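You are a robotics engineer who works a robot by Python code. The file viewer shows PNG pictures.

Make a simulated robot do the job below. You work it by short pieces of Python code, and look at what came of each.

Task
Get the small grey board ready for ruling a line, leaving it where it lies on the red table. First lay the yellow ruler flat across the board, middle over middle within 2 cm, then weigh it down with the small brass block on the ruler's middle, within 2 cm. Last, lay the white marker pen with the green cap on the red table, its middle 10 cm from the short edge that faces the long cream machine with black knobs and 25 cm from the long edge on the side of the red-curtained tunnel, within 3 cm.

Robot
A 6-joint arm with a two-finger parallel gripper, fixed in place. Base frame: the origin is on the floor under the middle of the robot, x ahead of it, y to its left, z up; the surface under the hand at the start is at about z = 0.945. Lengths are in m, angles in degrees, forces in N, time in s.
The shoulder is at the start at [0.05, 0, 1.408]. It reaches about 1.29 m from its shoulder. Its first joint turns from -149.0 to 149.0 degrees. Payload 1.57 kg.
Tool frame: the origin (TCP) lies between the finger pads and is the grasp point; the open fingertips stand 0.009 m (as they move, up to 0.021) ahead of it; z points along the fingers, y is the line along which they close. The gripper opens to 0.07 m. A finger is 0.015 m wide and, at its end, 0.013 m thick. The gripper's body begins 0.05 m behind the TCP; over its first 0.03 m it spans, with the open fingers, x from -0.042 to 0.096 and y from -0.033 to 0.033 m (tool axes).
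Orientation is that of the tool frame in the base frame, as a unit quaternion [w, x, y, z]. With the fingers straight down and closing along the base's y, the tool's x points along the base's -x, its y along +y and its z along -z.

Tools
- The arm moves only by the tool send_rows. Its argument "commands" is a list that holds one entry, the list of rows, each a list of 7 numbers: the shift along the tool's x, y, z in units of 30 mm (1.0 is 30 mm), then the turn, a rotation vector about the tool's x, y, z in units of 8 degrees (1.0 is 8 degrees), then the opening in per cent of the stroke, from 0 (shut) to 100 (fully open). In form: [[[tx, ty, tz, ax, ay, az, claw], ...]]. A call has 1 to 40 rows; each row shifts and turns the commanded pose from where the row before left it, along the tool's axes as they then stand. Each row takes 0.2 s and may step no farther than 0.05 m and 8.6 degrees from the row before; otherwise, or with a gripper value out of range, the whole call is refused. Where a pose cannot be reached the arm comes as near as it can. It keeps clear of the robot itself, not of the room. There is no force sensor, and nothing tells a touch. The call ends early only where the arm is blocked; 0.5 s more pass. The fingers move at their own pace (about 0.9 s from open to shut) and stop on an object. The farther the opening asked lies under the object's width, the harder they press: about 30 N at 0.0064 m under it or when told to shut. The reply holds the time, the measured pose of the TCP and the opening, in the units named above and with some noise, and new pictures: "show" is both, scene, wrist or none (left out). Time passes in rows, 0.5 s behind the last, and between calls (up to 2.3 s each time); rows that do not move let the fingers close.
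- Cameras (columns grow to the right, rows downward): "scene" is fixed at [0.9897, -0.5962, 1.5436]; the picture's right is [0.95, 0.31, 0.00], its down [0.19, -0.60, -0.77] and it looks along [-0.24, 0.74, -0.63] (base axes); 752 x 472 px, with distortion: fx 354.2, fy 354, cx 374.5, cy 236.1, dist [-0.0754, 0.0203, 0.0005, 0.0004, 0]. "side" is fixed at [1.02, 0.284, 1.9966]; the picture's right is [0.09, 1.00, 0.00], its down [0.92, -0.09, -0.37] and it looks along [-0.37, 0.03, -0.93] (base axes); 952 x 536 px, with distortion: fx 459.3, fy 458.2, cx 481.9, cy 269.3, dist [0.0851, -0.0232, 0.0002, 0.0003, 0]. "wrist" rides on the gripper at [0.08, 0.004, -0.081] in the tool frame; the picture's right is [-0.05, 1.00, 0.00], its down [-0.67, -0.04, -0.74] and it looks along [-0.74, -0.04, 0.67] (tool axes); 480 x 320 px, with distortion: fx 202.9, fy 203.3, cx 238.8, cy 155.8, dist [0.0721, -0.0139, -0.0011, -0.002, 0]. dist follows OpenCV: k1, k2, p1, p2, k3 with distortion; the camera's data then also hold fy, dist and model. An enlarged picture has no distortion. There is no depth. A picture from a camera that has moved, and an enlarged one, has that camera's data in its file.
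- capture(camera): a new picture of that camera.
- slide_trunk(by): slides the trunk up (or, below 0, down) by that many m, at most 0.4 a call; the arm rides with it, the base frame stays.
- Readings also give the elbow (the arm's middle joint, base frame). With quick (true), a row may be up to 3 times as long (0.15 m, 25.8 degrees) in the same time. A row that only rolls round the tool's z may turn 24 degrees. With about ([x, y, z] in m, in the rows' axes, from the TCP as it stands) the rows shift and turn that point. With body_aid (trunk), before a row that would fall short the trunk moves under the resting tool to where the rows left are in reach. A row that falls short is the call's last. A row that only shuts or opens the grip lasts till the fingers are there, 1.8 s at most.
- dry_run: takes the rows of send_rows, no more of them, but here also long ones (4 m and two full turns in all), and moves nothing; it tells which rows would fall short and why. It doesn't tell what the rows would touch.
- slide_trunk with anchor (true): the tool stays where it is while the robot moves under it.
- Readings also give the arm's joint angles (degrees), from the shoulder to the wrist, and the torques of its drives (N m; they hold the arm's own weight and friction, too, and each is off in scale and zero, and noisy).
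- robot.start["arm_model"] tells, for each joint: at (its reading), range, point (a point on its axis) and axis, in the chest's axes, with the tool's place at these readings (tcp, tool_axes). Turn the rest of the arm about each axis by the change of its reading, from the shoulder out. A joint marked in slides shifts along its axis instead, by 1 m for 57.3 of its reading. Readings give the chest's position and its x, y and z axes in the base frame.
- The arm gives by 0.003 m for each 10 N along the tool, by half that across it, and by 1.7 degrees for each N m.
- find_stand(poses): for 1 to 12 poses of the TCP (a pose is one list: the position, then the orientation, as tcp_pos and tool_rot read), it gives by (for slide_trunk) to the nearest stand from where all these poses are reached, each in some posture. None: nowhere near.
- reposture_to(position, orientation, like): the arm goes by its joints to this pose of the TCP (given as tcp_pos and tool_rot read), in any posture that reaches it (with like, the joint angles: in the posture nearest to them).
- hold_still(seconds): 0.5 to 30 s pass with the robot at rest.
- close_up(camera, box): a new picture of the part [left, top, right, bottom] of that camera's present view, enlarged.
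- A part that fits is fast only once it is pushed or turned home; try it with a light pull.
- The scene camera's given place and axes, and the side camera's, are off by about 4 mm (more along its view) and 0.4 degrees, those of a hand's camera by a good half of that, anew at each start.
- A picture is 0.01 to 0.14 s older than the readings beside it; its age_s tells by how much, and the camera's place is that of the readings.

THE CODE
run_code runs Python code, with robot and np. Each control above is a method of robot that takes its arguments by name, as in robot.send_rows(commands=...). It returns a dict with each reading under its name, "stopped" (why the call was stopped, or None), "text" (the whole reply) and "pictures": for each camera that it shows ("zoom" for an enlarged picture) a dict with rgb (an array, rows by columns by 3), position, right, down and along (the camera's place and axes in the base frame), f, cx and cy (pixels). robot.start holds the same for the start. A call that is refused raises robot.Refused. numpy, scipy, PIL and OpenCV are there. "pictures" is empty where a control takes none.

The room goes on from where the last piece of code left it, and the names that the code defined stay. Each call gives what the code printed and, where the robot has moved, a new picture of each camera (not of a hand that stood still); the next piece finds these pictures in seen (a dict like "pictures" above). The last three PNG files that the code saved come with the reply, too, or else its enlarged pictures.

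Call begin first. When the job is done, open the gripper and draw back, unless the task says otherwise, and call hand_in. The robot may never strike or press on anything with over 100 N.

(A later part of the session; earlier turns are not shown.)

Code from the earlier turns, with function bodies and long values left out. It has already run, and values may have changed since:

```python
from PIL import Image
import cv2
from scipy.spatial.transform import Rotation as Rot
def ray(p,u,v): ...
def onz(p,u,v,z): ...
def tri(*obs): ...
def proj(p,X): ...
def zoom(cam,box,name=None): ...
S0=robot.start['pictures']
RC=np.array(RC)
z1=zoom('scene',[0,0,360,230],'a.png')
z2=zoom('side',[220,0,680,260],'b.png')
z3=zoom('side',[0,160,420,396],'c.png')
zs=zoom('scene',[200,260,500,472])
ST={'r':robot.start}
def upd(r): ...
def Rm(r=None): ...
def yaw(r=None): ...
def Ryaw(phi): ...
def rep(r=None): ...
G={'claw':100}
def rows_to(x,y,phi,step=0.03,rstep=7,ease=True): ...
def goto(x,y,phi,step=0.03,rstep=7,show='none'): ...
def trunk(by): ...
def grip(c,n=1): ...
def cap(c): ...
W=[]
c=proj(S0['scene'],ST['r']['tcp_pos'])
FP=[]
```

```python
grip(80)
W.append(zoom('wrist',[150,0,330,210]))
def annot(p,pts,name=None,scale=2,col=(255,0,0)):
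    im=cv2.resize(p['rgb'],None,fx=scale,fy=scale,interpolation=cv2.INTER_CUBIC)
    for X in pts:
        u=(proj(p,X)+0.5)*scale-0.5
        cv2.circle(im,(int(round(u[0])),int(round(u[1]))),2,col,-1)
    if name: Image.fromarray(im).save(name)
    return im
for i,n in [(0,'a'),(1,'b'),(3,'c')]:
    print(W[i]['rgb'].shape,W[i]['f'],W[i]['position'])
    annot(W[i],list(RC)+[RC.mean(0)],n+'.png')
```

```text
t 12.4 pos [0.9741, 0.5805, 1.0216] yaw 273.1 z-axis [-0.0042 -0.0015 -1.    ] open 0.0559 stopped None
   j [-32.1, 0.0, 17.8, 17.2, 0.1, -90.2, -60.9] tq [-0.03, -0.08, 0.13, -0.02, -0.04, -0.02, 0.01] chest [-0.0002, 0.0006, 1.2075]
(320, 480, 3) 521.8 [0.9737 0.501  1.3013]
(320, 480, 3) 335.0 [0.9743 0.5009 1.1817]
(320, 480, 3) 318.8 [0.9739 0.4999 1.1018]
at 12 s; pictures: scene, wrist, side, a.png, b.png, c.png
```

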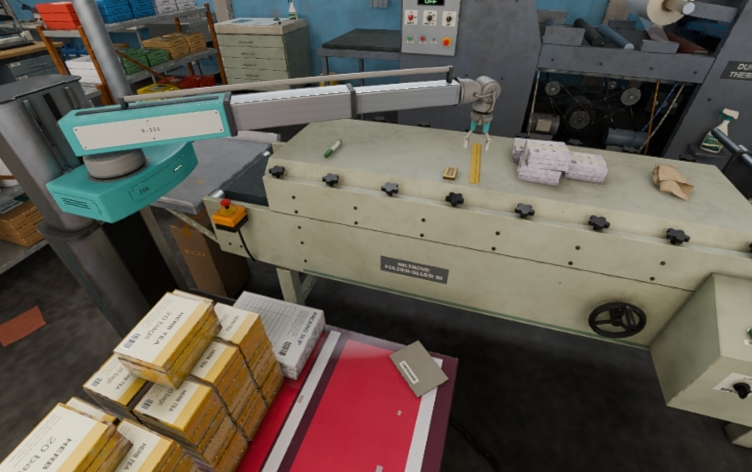

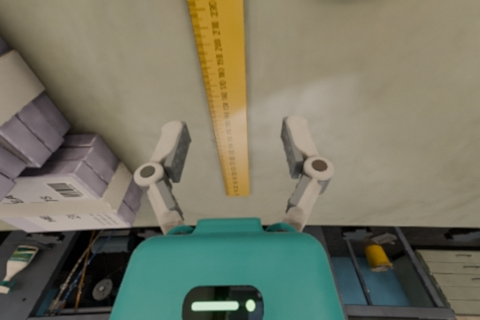

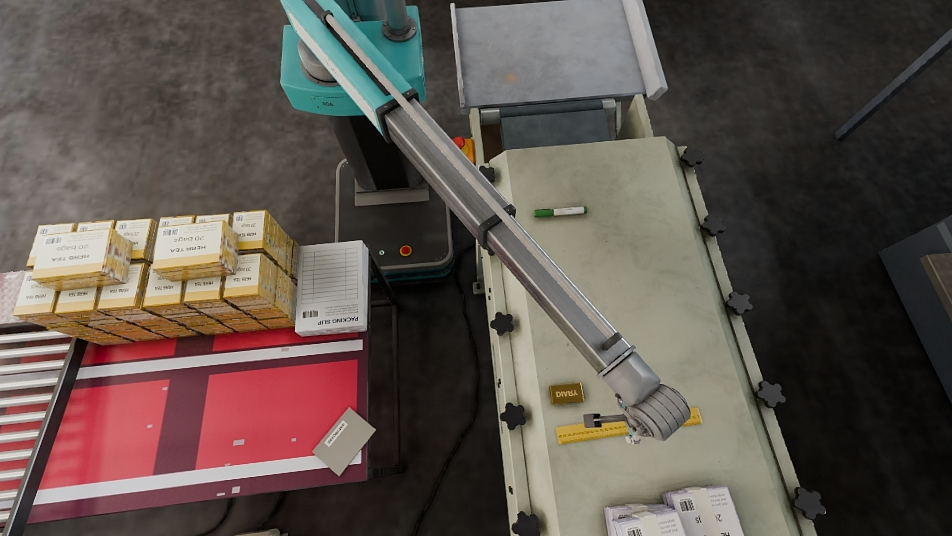

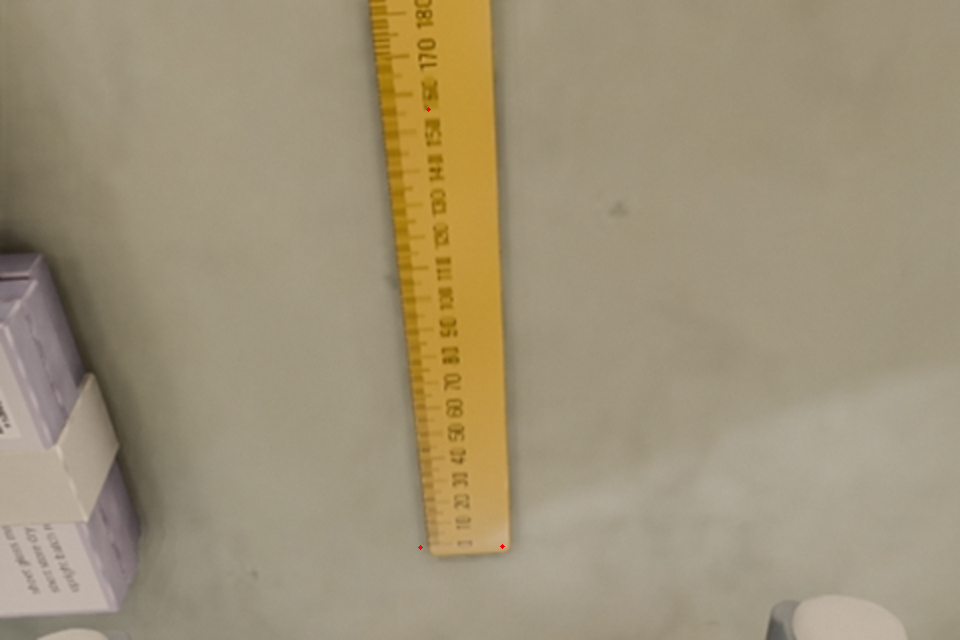

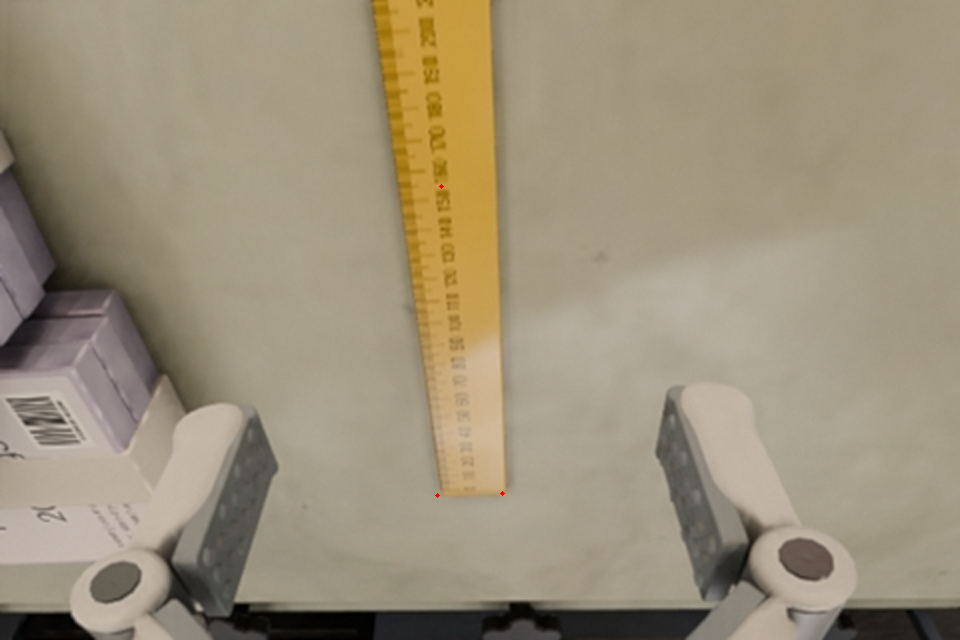

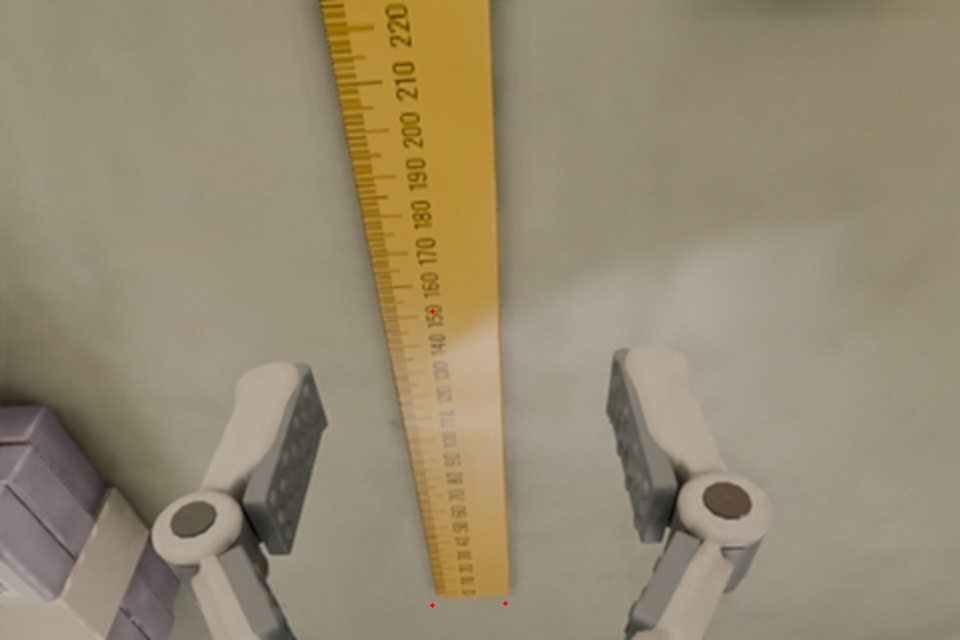

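```python
h=lambda u,v:((u+0.5)/2-0.5,(v+0.5)/2-0.5)
print(tri((W[0],*h(430,555)),(W[1],*h(442,496)),(W[3],*h(436,598))))
print(tri((W[0],*h(511,552)),(W[1],*h(506,493)),(W[3],*h(510,595))))
print('150',tri((W[0],*h(433,132)),(W[1],*h(443,200)),(W[3],*h(435,316))))
print('170',tri((W[0],*h(427,54)),(W[1],*h(437,137)),(W[3],*h(426,251))))
for z in (0.945,0.948,0.951):
    print(z,[onz(W[3],*h(*uv),z) for uv in [(436,598),(510,595),(319,0),(492,0),(379,316),(499,316)]])
# thickness of ruler/block from scene zoom
p=zoom('scene',[435,160,490,190],'a.png');print(p['f'])
```

```text
(array([0.9913, 0.7644, 0.9459]), [0.0013, 0.0007, 0.0012])
(array([0.9571, 0.7641, 0.9444]), [0.0008, 0.0007, 0.0003])
150 (array([0.985 , 0.6086, 0.9439]), [0.0007, 0.0004, 0.0004])
170 (array([0.9863, 0.5883, 0.9432]), [0.0008, 0.0003, 0.0005])
0.945 [array([0.9924, 0.7653, 0.945 ]), array([0.9574, 0.7628, 0.945 ]), array([1.005 , 0.5324, 0.945 ]), array([0.97  , 0.5324, 0.945 ]), array([1.0014, 0.6076, 0.945 ]), array([0.9667, 0.6077, 0.945 ])]
0.948 [array([0.9921, 0.7602, 0.948 ]), array([0.9578, 0.7578, 0.948 ]), array([1.0044, 0.5317, 0.948 ]), array([0.9701, 0.5318, 0.948 ]), array([1.0009, 0.6055, 0.948 ]), array([0.9668, 0.6057, 0.948 ])]
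0.951 [array([0.9917, 0.7551, 0.951 ]), array([0.9581, 0.7527, 0.951 ]), array([1.0038, 0.5311, 0.951 ]), array([0.9702, 0.5312, 0.951 ]), array([1.0004, 0.6035, 0.951 ]), array([0.9669, 0.6036, 0.951 ])]
4750.4
at 12 s; pictures: a.png
```

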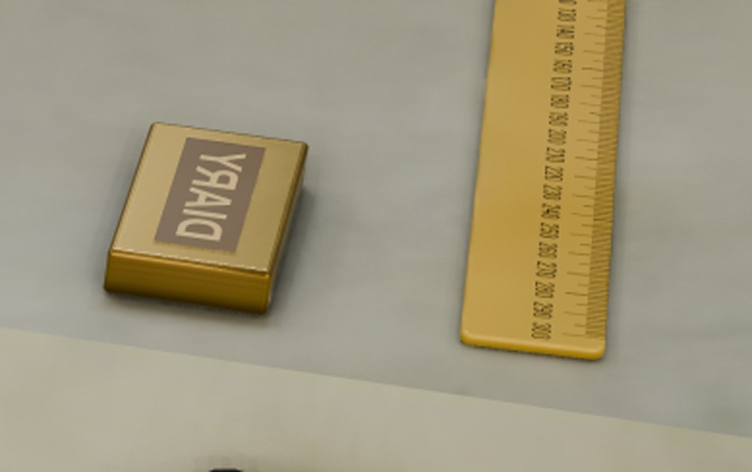

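```python
grip(64)
goto(0.9848,0.5905,273.1,step=0.01)
trunk(0.978-ST['r']['tcp_pos'][2])
upd(robot.hold_still(seconds=0.5));rep()
def zoomat(cam,X,hw,name=None):
    P=S0[cam];c=proj(P,X);H,Wd=P['rgb'].shape[:2];hh=hw*H/Wd
    return zoom(cam,[c[0]-hw,c[1]-hh,c[0]+hw,c[1]+hh],name)
def up(p,name,s=2): Image.fromarray(cv2.resize(p['rgb'],None,fx=s,fy=s,interpolation=cv2.INTER_CUBIC)).save(name)
pa=zoomat('scene',[0.985,0.59,0.96],25,'a.png')
pw=zoom('wrist',[165,70,315,170]);up(pw,'b.png')
pc=zoomat('side',[0.985,0.59,0.96],50,'c.png')
```

```text
t 13.0 pos [0.9743, 0.5806, 1.0216] yaw 273.1 z-axis [-0.0042 -0.0015 -1.    ] open 0.0446 stopped None
   j [-32.1, 0.0, 17.8, 17.2, 0.1, -90.2, -60.9] tq [0.15, -0.01, 0.46, -0.23, -0.03, -0.01, 0.01] chest [-0.0002, 0.0006, 1.2075]
t 13.8 pos [0.9842, 0.5904, 1.0213] yaw 273.1 z-axis [-0.007  -0.0016 -1.    ] open 0.0446 stopped None
   j [-32.3, 0.0, 18.2, 17.6, 0.1, -90.2, -60.8] tq [-0.27, -0.05, -0.76, -0.48, -0.05, 0.0, 0.04] chest [-0.0001, 0.0006, 1.2075]
t 14.9 pos [0.9847, 0.5899, 0.9784] yaw 273.1 z-axis [-0.0042 -0.0015 -1.    ] open 0.0446 stopped None
   j [-32.3, 0.0, 18.2, 17.6, 0.1, -90.2, -60.8] tq [0.14, -0.03, -0.09, 0.07, -0.03, 0.0, 0.01] chest [0.0003, -0.0002, 1.1639]
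t 15.6 pos [0.9847, 0.5899, 0.9784] yaw 273.1 z-axis [-0.0042 -0.0015 -1.    ] open 0.0446 stopped None
   j [-32.3, 0.0, 18.2, 17.6, 0.1, -90.2, -60.8] tq [0.04, -0.04, -0.29, -0.07, -0.05, -0.01, 0.01] chest [0.0004, -0.0001, 1.1639]
at 16 s; pictures: scene, wrist, side, a.png, b.png, c.png
```

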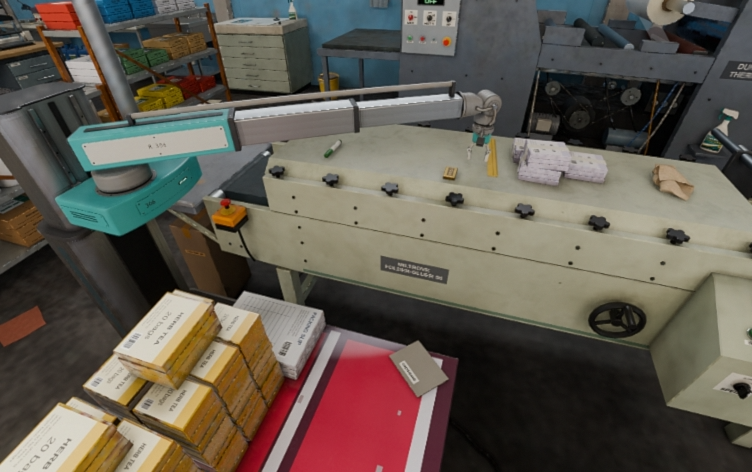

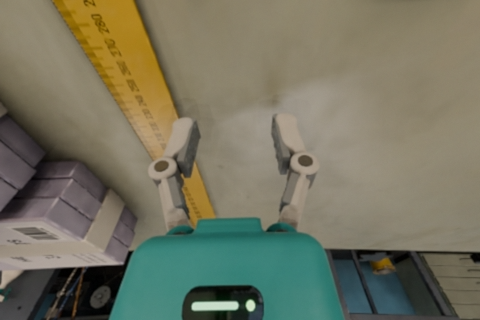

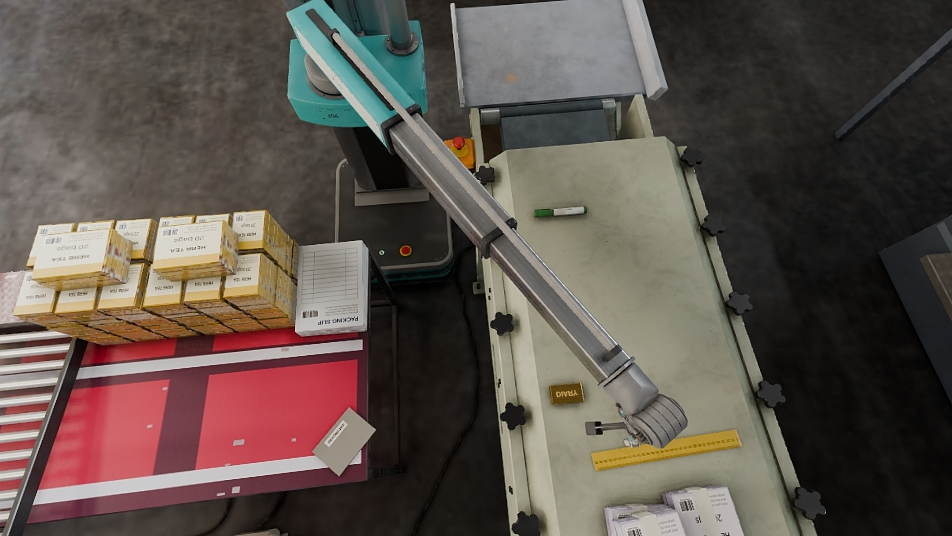

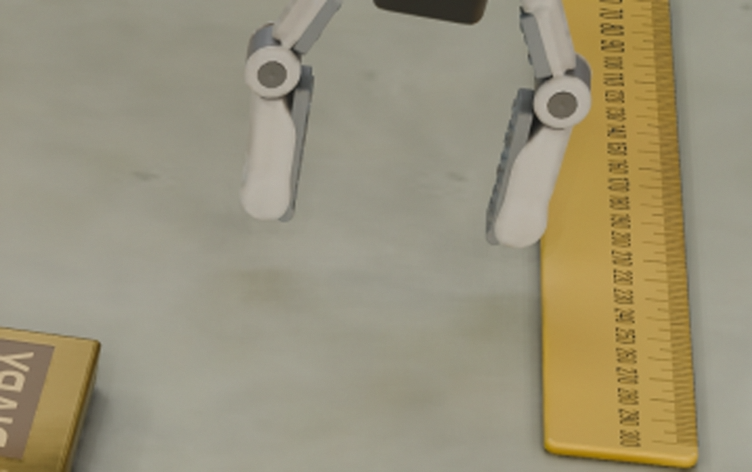

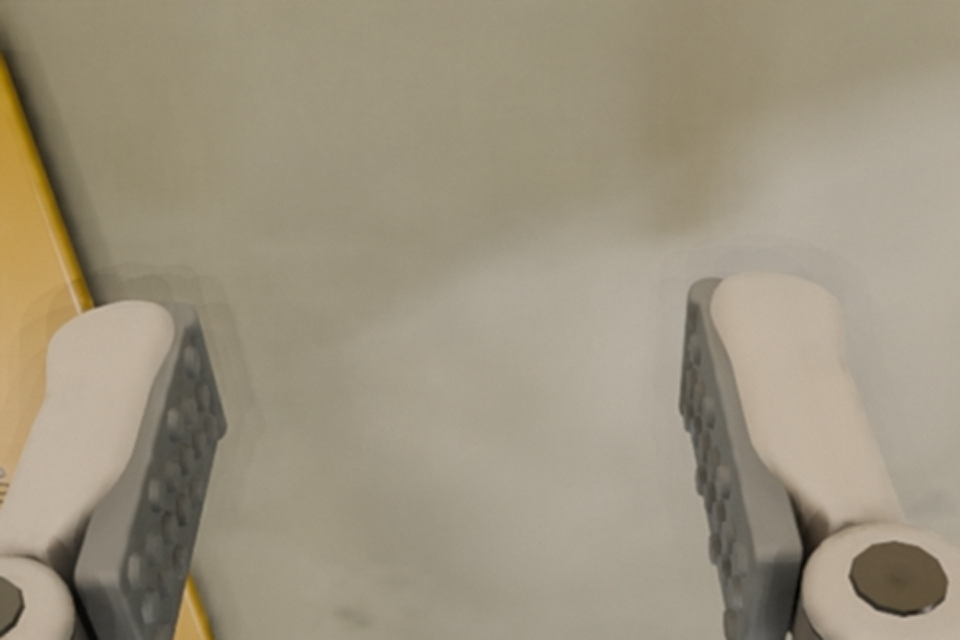

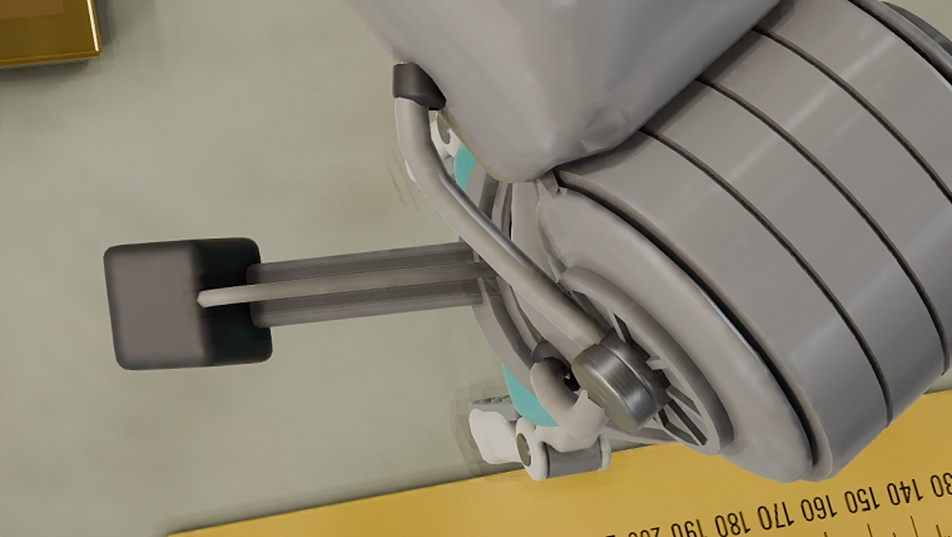

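```python
trunk(0.06)
goto(0.90,0.55,273.1,step=0.02)
upd(robot.hold_still(seconds=1.0))
zr_side=zoom('side',[560,380,760,492],'a.png')
zr_scene=zoom('scene',[440,125,540,188],'b.png')
zb2=zoom('side',[290,380,410,490],'c.png')
```

```text
t 16.9 pos [0.9844, 0.5906, 1.0395] yaw 273.1 z-axis [-0.0042 -0.0015 -1.    ] open 0.0446 stopped None
   j [-32.3, 0.0, 18.2, 17.6, 0.1, -90.2, -60.8] tq [0.38, -0.05, 0.05, -0.16, -0.01, -0.03, 0.01] chest [0.0008, 0.0007, 1.2241]
t 18.8 pos [0.9007, 0.5503, 1.0397] yaw 273.1 z-axis [-0.0042 -0.0015 -1.    ] open 0.0446 stopped None
   j [-32.9, 0.0, 15.5, 15.0, 0.1, -90.2, -60.1] tq [0.55, -0.04, 0.38, 0.27, -0.04, -0.1, 0.0] chest [0.0008, 0.0007, 1.2241]
at 20 s; pictures: scene, wrist, side, a.png, b.png, c.png
```

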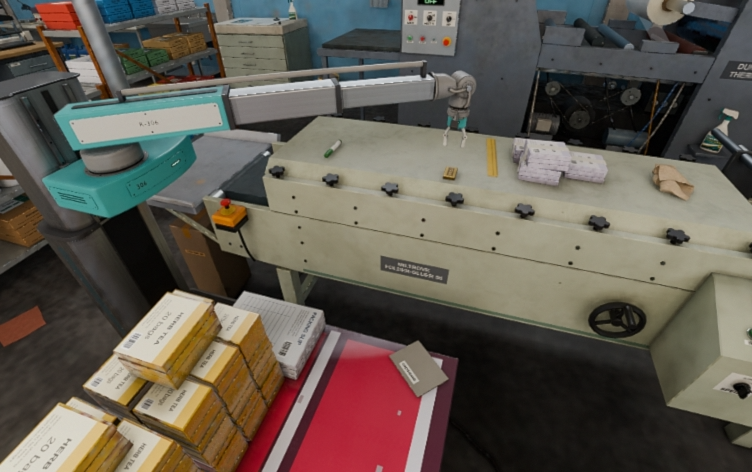

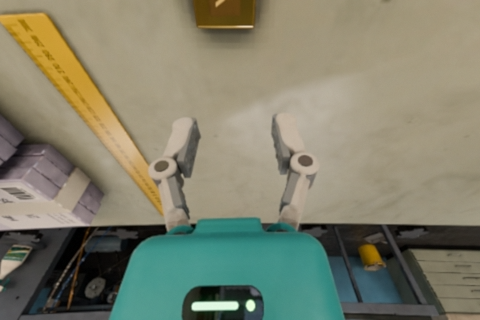

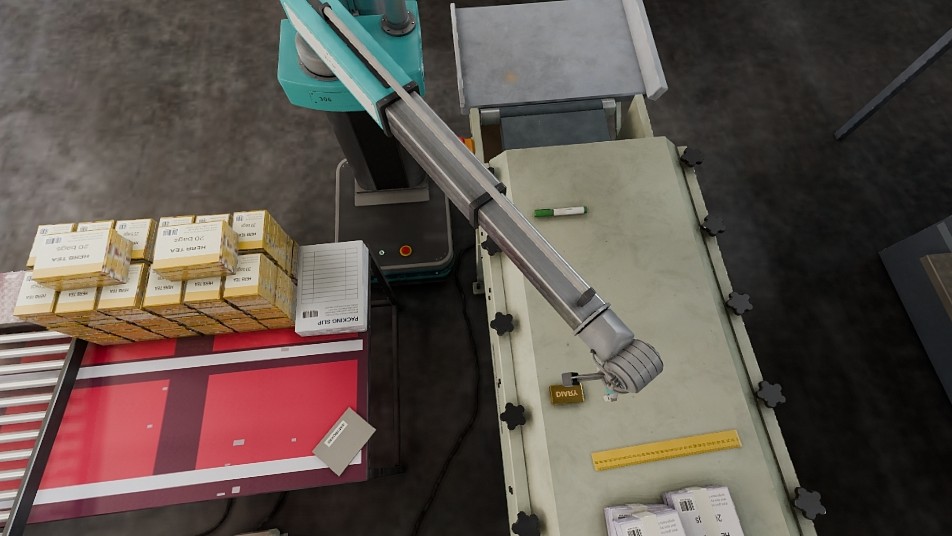

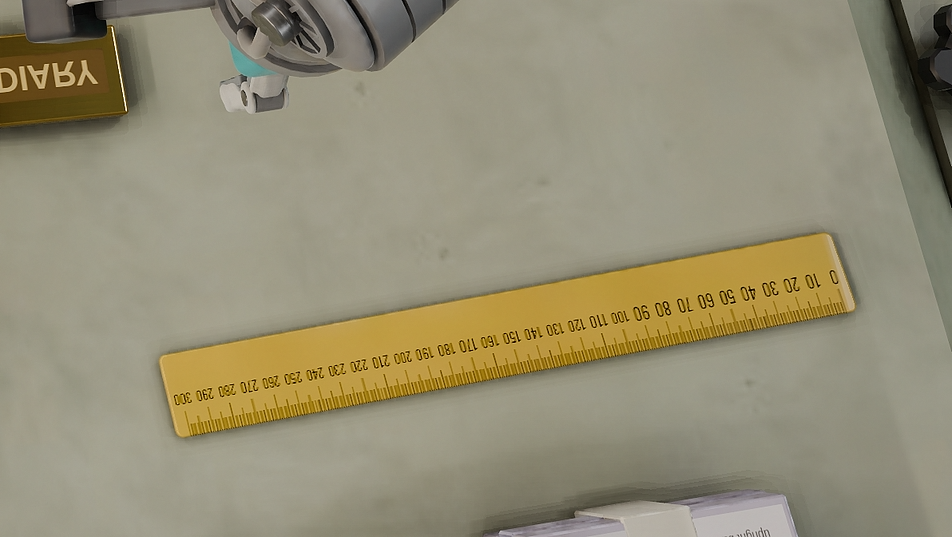

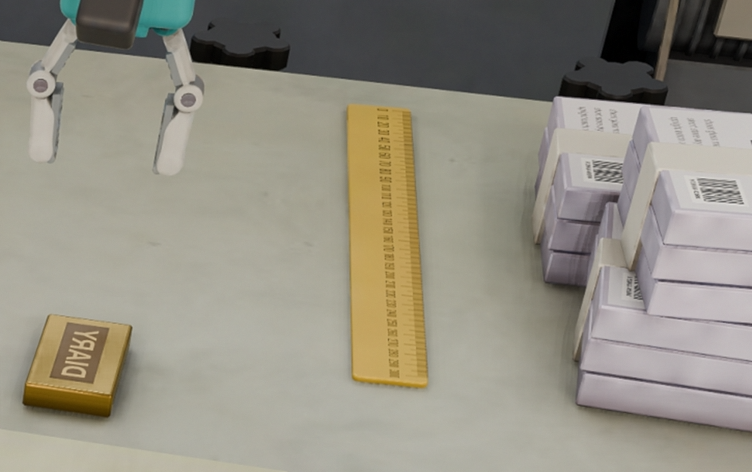

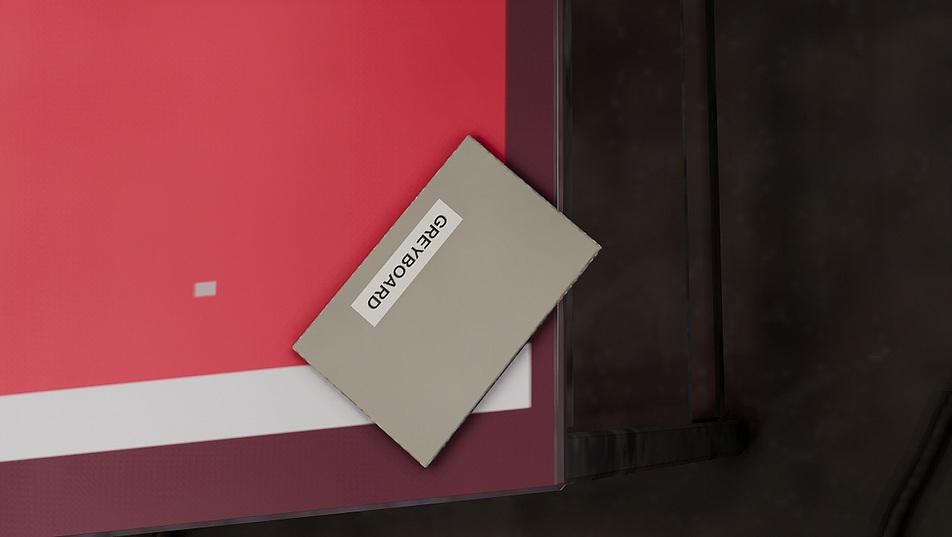

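```python
RC2=[]
for a,b in [((159,356),(352,377)),((178,438),(428,382)),((857,310),(411,109)),((831,232),(348,103))]:
    t=tri((zr_side,*a),(zr_scene,*b));print(t);RC2.append(t[0])
RC2=np.array(RC2);c=RC2.mean(0);d=(RC2[2]+RC2[3]-RC2[0]-RC2[1])/2
print(c,np.linalg.norm(d),np.degrees(np.arctan2(d[1],d[0])),'radial',np.hypot(c[0]-0.05,c[1]))
for uv in [(577,402),(543,282)]: print('bundle foot',onz(zr_scene,*uv,0.9505))
w=seen['wrist']
for z in (0.944,0.948): print([onz(w,*uv,z) for uv in [(0,13),(64,13)]])
```

```text
(array([1.0328, 0.5107, 0.9543]), [0.0008, 0.0008])
(array([1.066 , 0.5125, 0.9566]), [0.0007, 0.0007])
(array([1.0427, 0.8188, 0.9567]), [0.0006, 0.0006])
(array([1.0096, 0.8171, 0.9563]), [0.0009, 0.0009])
[1.0378 0.6648 0.956 ] 0.30726741297342375 94.33307877318292 radial 1.190641823974942
bundle foot [1.1319 0.526  0.9505]
bundle foot [1.1154 0.6432 0.9505]
[array([1.0626, 0.5181, 0.944 ]), array([1.0201, 0.5166, 0.944 ])]
[array([1.0588, 0.517 , 0.948 ]), array([1.0173, 0.5156, 0.948 ])]
at 20 s; pictures: none, as the robot has not moved
```

```python
from scipy.spatial.transform import Slerp
L=0.1861
def wristc(r=None):
    r=r or ST['r'];return np.array(r['tcp_pos'])-Rm(r)[:,2]*L
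def rows_w(wxy,Rt,step=0.025,rstep=5):
    R0=Rm();w0=wristc();w1=np.array([wxy[0],wxy[1],w0[2]])
    ang=np.degrees(np.linalg.norm(Rot.from_matrix(R0.T@Rt).as_rotvec()))
    n=max(1,int(np.ceil(max(np.linalg.norm(w1-w0)/step,ang/rstep))))
    w=np.array([0.3,0.65]+[1]*(n-1)+[0.65,0.3]) if n>2 else np.ones(n)
    s=np.concatenate([[0],np.cumsum(w)/w.sum()]);s[-1]=1
    Rs=Slerp([0,1],Rot.from_matrix([R0,Rt]))(s).as_matrix()
    P=[w0+(w1-w0)*k+R[:,2]*L for k,R in zip(s,Rs)]
    rows=[]
    for i in range(len(s)-1):
        t=Rs[i].T@(P[i+1]-P[i])/0.03;a=np.degrees(Rot.from_matrix(Rs[i].T@Rs[i+1]).as_rotvec())/8
        rows.append([*map(float,t),*map(float,a),G['claw']])
    return rows
def movew(wxy,Rt,step=0.025,rstep=5):
    rows=rows_w(wxy,Rt,step,rstep)
    for i in range(0,len(rows),40):
        r=upd(robot.send_rows(commands=[rows[i:i+40]],show='none'))
        if r['stopped']: print('STOP',r['stopped'],r['text']);break
    rep();return r
def Rlean(phi,th):  # tool z leans toward tool +x heading by th
    return Ryaw(phi)@Rot.from_euler('y',th,degrees=True).as_matrix()
print(Rlean(94.3,24))
goto(0.92,0.52,184)
goto(0.94,0.50,94.3)
u=np.array([np.cos(np.radians(94.3)),np.sin(np.radians(94.3))])
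end=np.array([1.0485,0.515]);gp=end+0.03*u
Rt=Rlean(94.3,24);wt=gp-Rt[:2,2]*(L+0.018)
print(gp,wt,np.hypot(wt[0]-0.05,wt[1]))
movew([0.96,0.47],Rt)
print(robot.dry_run(commands=[rows_w(wt,Rt)])['text'])
```

```text
[[-0.0685  0.9972 -0.0305]
 [ 0.911   0.075   0.4056]
 [ 0.4067  0.     -0.9135]]
t 23.2 pos [0.9186, 0.5188, 1.0389] yaw 184.0 z-axis [ 0.0041 -0.0019 -1.    ] open 0.0446 stopped None
   j [-30.9, 0.0, 15.5, 15.0, -0.1, -89.9, 27.0] tq [-0.29, -0.01, 0.18, 0.1, 0.01, -0.1, 0.04] chest [0.0007, 0.0006, 1.2241]
t 26.8 pos [0.941, 0.5006, 1.0381] yaw 94.0 z-axis [ 0.0028  0.0001 -1.    ] open 0.0446 stopped None
   j [-29.4, 0.0, 15.7, 15.3, -0.1, -90.0, 115.5] tq [-0.39, -0.05, 0.06, 0.02, 0.0, -0.04, 0.04] chest [0.0008, 0.0007, 1.2241]
[1.0463 0.5449] [1.0525 0.4621] 1.103867839074009
t 28.8 pos [0.9531, 0.546, 1.0543] yaw 94.4 z-axis [-0.0338  0.4045 -0.9139] open 0.0446 stopped None
   j [-27.4, 0.0, 15.8, 15.4, 22.3, -81.0, 111.2] tq [-0.07, -0.05, -0.23, -0.2, 0.41, 0.26, 0.06] chest [0.0008, 0.0006, 1.2242]
every row is in reach
at 29 s; pictures: scene, wrist, side
```

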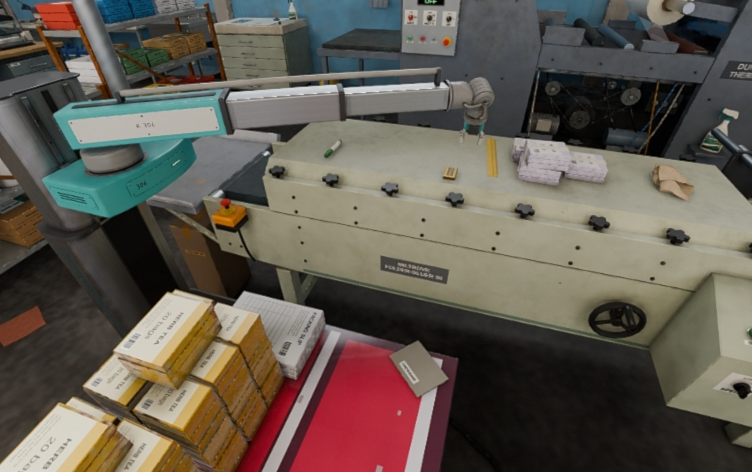

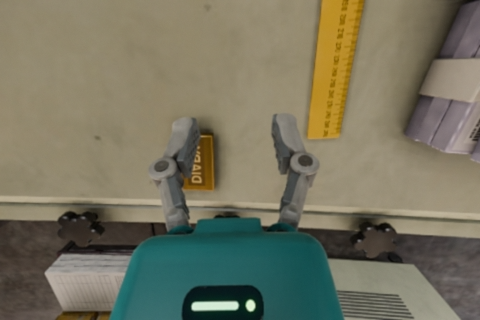

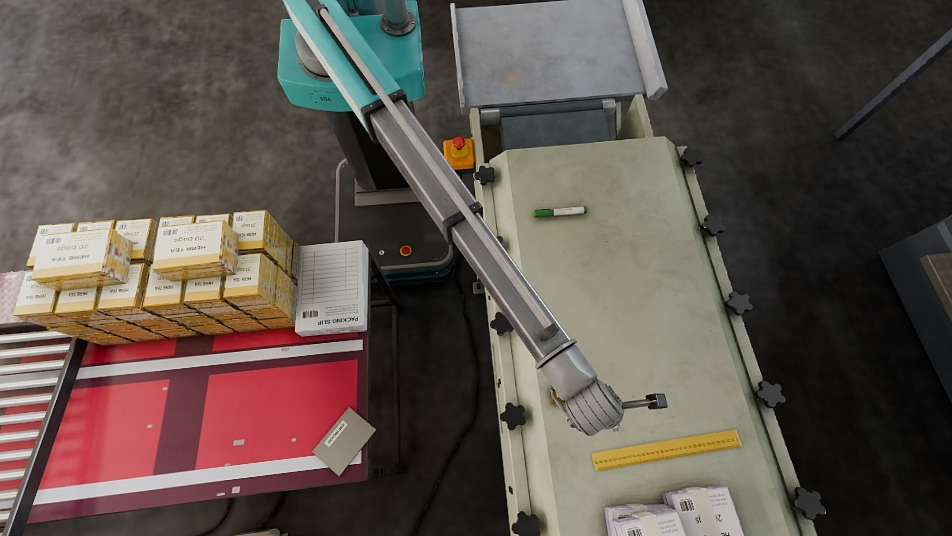

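```python
V=[cap('wrist')]
movew(wt,Rt,step=0.015)
V.append(cap('wrist'))
trunk(0.99-ST['r']['tcp_pos'][2])
upd(robot.hold_still(seconds=0.5))
V.append(cap('wrist'))
pw=zoom('wrist',[165,60,315,180]);up(pw,'b.png')
pa=zoomat('scene',[1.046,0.54,0.97],30,'a.png')
pc=zoomat('side',[1.046,0.54,0.97],50,'c.png')
up(V[1],'d.png')
```

```text
t 31.0 pos [1.0465, 0.5369, 1.0544] yaw 94.3 z-axis [-0.0332  0.4045 -0.9139] open 0.0446 stopped None
   j [-24.7, 0.0, 18.1, 17.7, 22.6, -82.1, 108.8] tq [-0.12, -0.03, -0.39, -0.38, 0.52, 0.16, -0.02] chest [0.0009, 0.0006, 1.2242]
t 32.3 pos [1.0472, 0.5368, 0.9901] yaw 94.3 z-axis [-0.0332  0.4045 -0.9139] open 0.0446 stopped None
   j [-24.7, 0.0, 18.1, 17.6, 22.6, -82.0, 108.8] tq [-0.36, -0.04, 0.03, -0.07, 0.43, 0.18, 0.03] chest [0.0002, 0.0005, 1.1601]
at 33 s; pictures: scene, wrist, side, a.png, c.png, d.png
```

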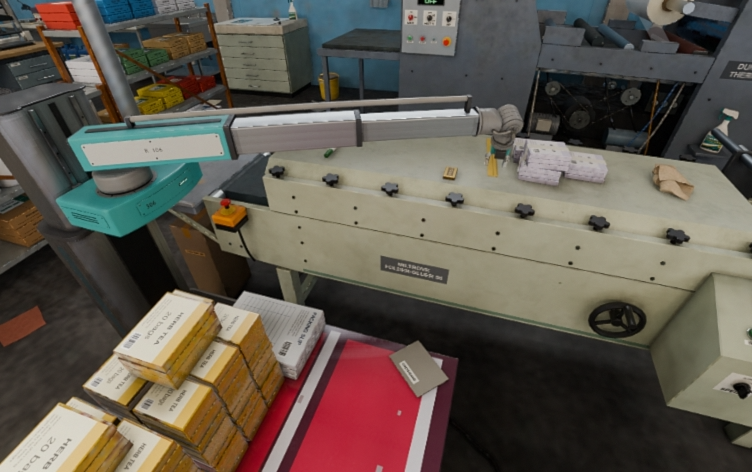

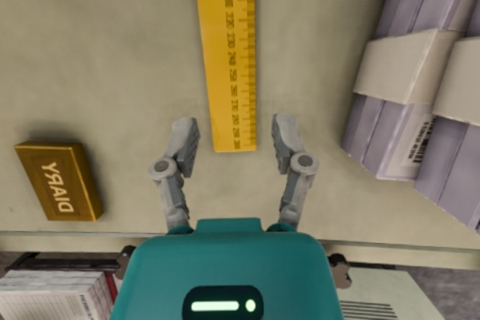

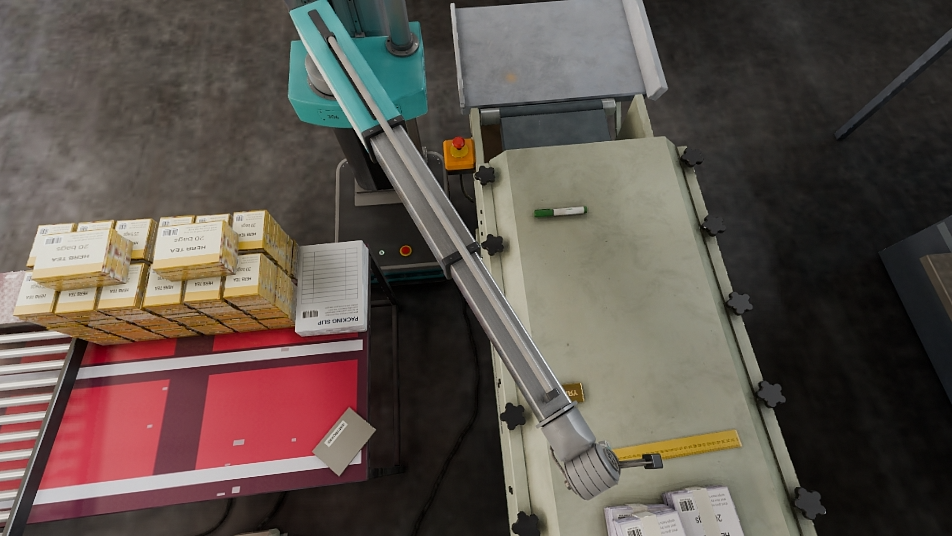

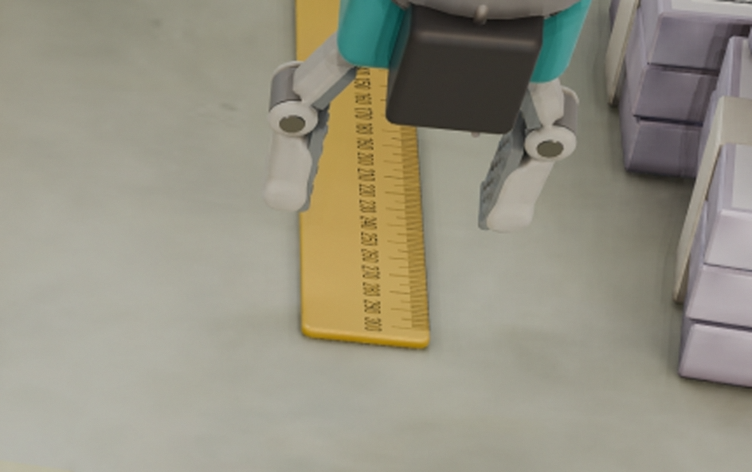

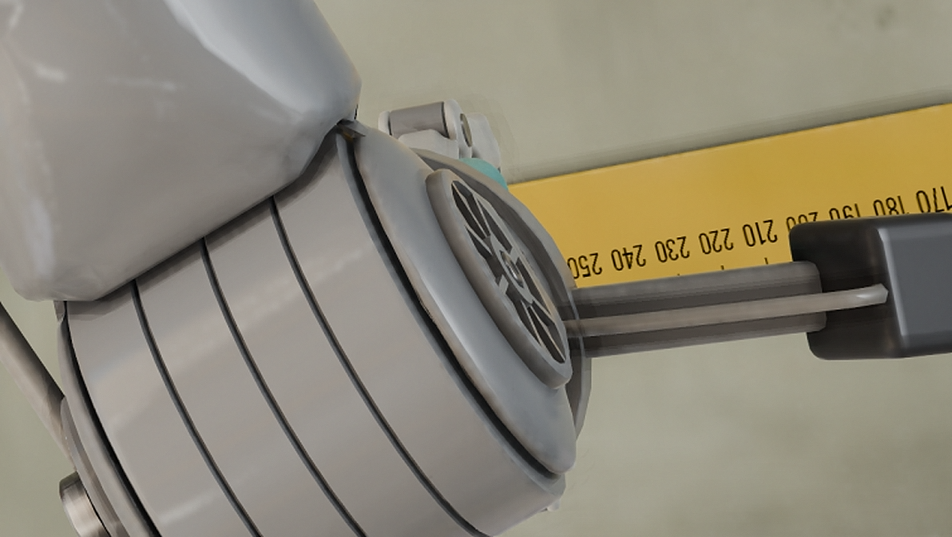

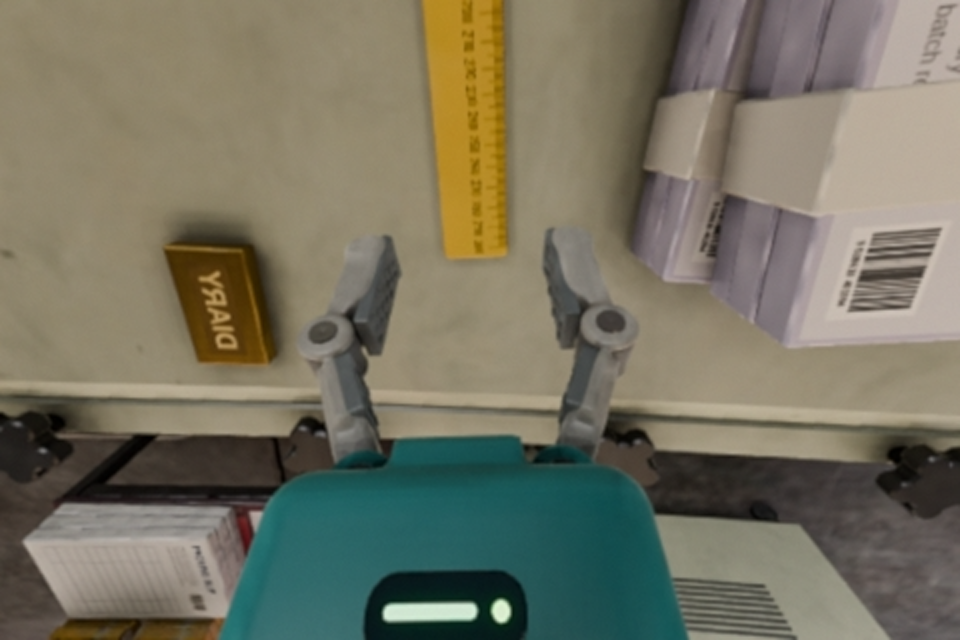

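```python
print(tri((V[0],308,139),(V[1],*h(445,259)),(V[2],214,152)))
print(tri((V[0],340,138),(V[1],*h(507,256)),(V[2],256.5,150.3)))
def ymask(rgb):
    f=rgb.astype(float);return (f[...,0]-f[...,2])/(f.sum(2)+1)
def rwidth(p,row):
    m=ymask(p['rgb'])[row-2:row+3].mean(0);idx=np.where(m>0.25)[0]
    return idx
trunk(-0.015)
pw=zoom('wrist',[165,70,315,170]);up(pw,'b.png')
pa=zoomat('scene',[1.046,0.54,0.96],25,'a.png')
```

```text
(array([1.0255, 0.5143, 0.9506]), [0.0015, 0.0014, 0.0008])
(array([1.0588, 0.5166, 0.9497]), [0.0012, 0.001, 0.0007])
t 33.7 pos [1.0463, 0.5384, 0.9766] yaw 94.3 z-axis [-0.0319  0.4058 -0.9134] open 0.0446 stopped None
   j [-24.7, 0.0, 18.1, 17.7, 22.7, -82.0, 108.7] tq [0.14, -0.1, 0.05, 0.03, 0.48, 0.17, 0.02] chest [0.001, -0.0007, 1.1452]
at 34 s; pictures: scene, wrist, side, b.png, a.png
```

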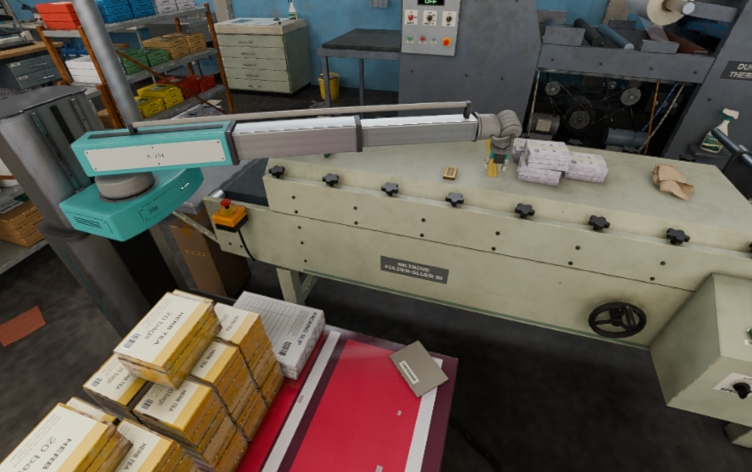

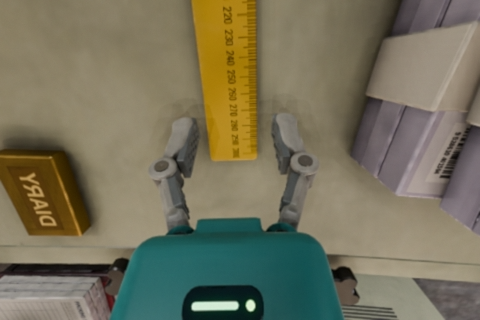

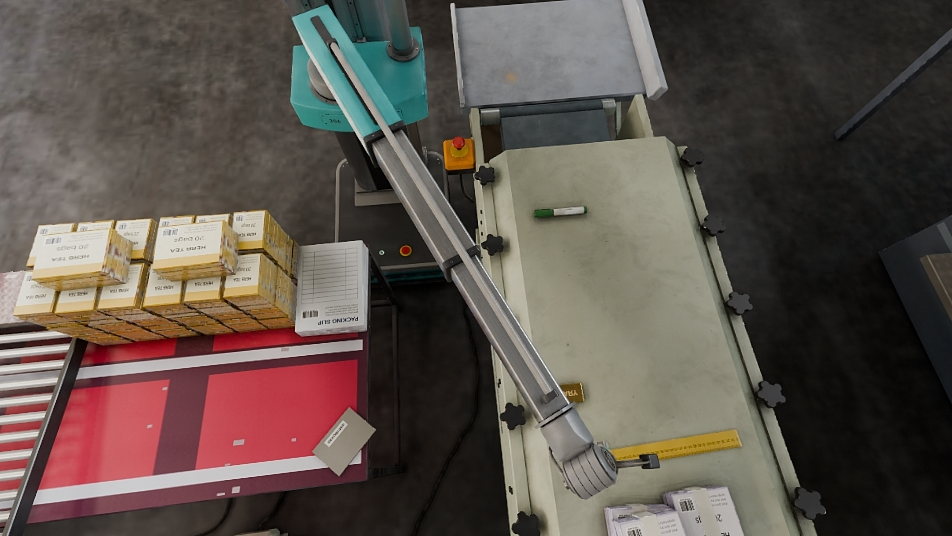

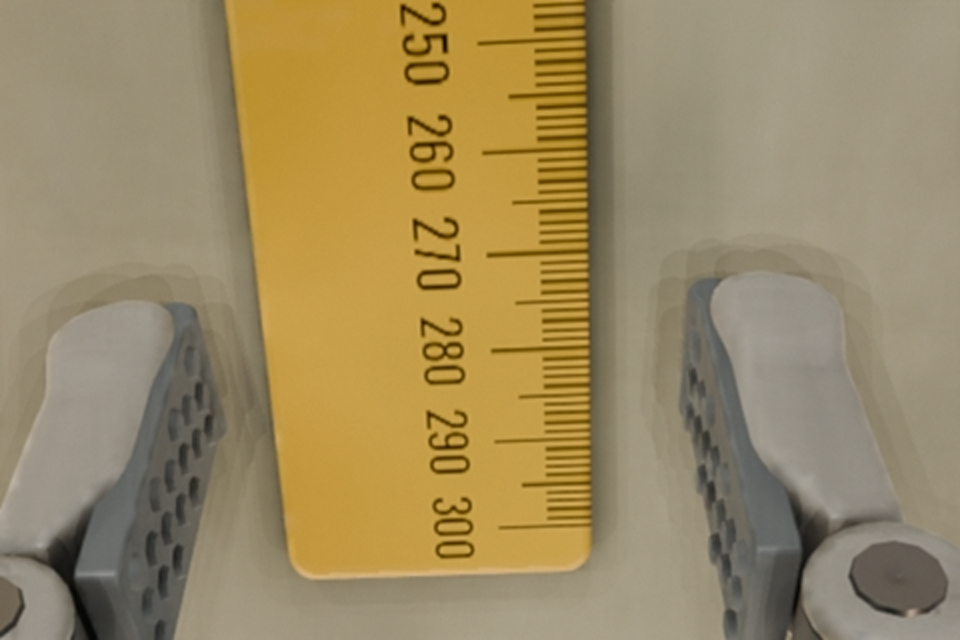

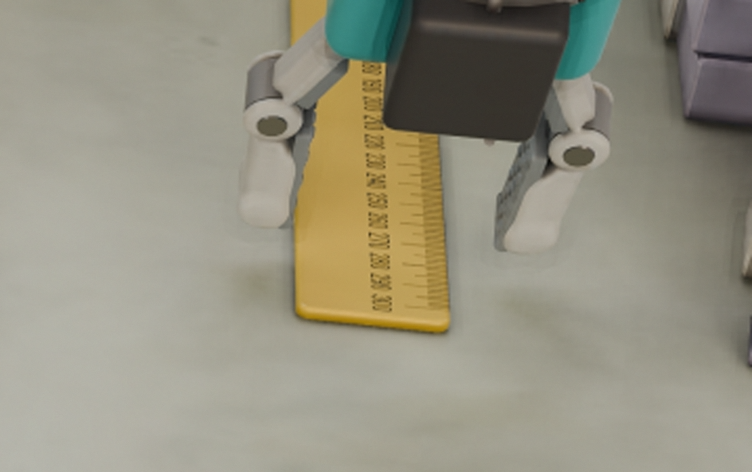

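```python
def nudge(dx,dy,n=1):
    R=Rm();t=R.T@np.array([dx,dy,0])/0.03/n
    r=upd(robot.send_rows(commands=[[[*map(float,t),0,0,0,G['claw']]]*n],show='none'));rep();return r
nudge(-0.002,0)
def meas():
    p=zoom('wrist',[165,70,315,190]);m=ymask(p['rgb'])
    # bottom end row and width at top row
    col=m[:,200:235].mean(1);thr=0.5*(np.median(col[20:100])+np.median(col[-15:]))
    i=np.where(col>thr)[0].max();e=i+(col[i]-thr)/(col[i]-col[i+1])
    row=m[20:30].mean(0);idx=np.where(row>thr)[0]
    return p,e,idx.min(),idx.max()
p,e,a,b=meas();print('  img',e,a,b)
for d in (-0.004,-0.003,-0.002,-0.002):
    trunk(d);p,e,a,b=meas();print('  img',e,a,b)
up(p,'b.png');pa=zoomat('scene',[1.046,0.54,0.96],25,'a.png')
```

```text
t 34.1 pos [1.0448, 0.5392, 0.9742] yaw 94.4 z-axis [-0.0338  0.4045 -0.9139] open 0.0446 stopped None
   j [-24.8, 0.0, 18.1, 17.6, 22.6, -82.0, 108.8] tq [-0.03, -0.03, -0.08, 0.36, 0.45, 0.25, 0.04] chest [0.0001, -0.0004, 1.1446]
  img 235.8908257731593 143 290
t 34.7 pos [1.0463, 0.5378, 0.9707] yaw 94.3 z-axis [-0.0332  0.4045 -0.9139] open 0.0446 stopped None
   j [-24.8, 0.0, 18.1, 17.6, 22.6, -82.0, 108.8] tq [0.06, 0.0, 0.12, 0.05, 0.53, 0.16, 0.0] chest [-0.0, 0.001, 1.1418]
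  img 244.2311391985085 140 292
t 35.3 pos [1.0451, 0.5378, 0.9684] yaw 94.3 z-axis [-0.0332  0.4045 -0.9139] open 0.0446 stopped None
   j [-24.8, 0.0, 18.1, 17.6, 22.6, -82.0, 108.8] tq [0.16, -0.07, 0.13, 0.07, 0.53, 0.18, 0.0] chest [0.0003, -0.0006, 1.1379]
  img 249.57325364016702 137 292
t 35.9 pos [1.0451, 0.538, 0.9643] yaw 94.3 z-axis [-0.0332  0.4045 -0.9139] open 0.0446 stopped None
   j [-24.8, 0.0, 18.1, 17.6, 22.6, -82.0, 108.8] tq [0.39, -0.05, -0.11, 0.06, 0.54, 0.16, -0.02] chest [-0.0002, -0.0004, 1.1358]
  img 252.61126175381753 139 296
t 36.5 pos [1.0456, 0.5377, 0.9644] yaw 94.3 z-axis [-0.0348  0.4029 -0.9146] open 0.0446 stopped None
   j [-24.8, 0.0, 18.1, 17.6, 22.7, -82.0, 108.8] tq [0.15, -0.06, -0.04, -0.03, 0.44, 0.23, 0.0] chest [-0.0003, -0.0006, 1.1352]
  img 254.8192066487171 134 294
at 36 s; pictures: scene, wrist, side, b.png, a.png
```

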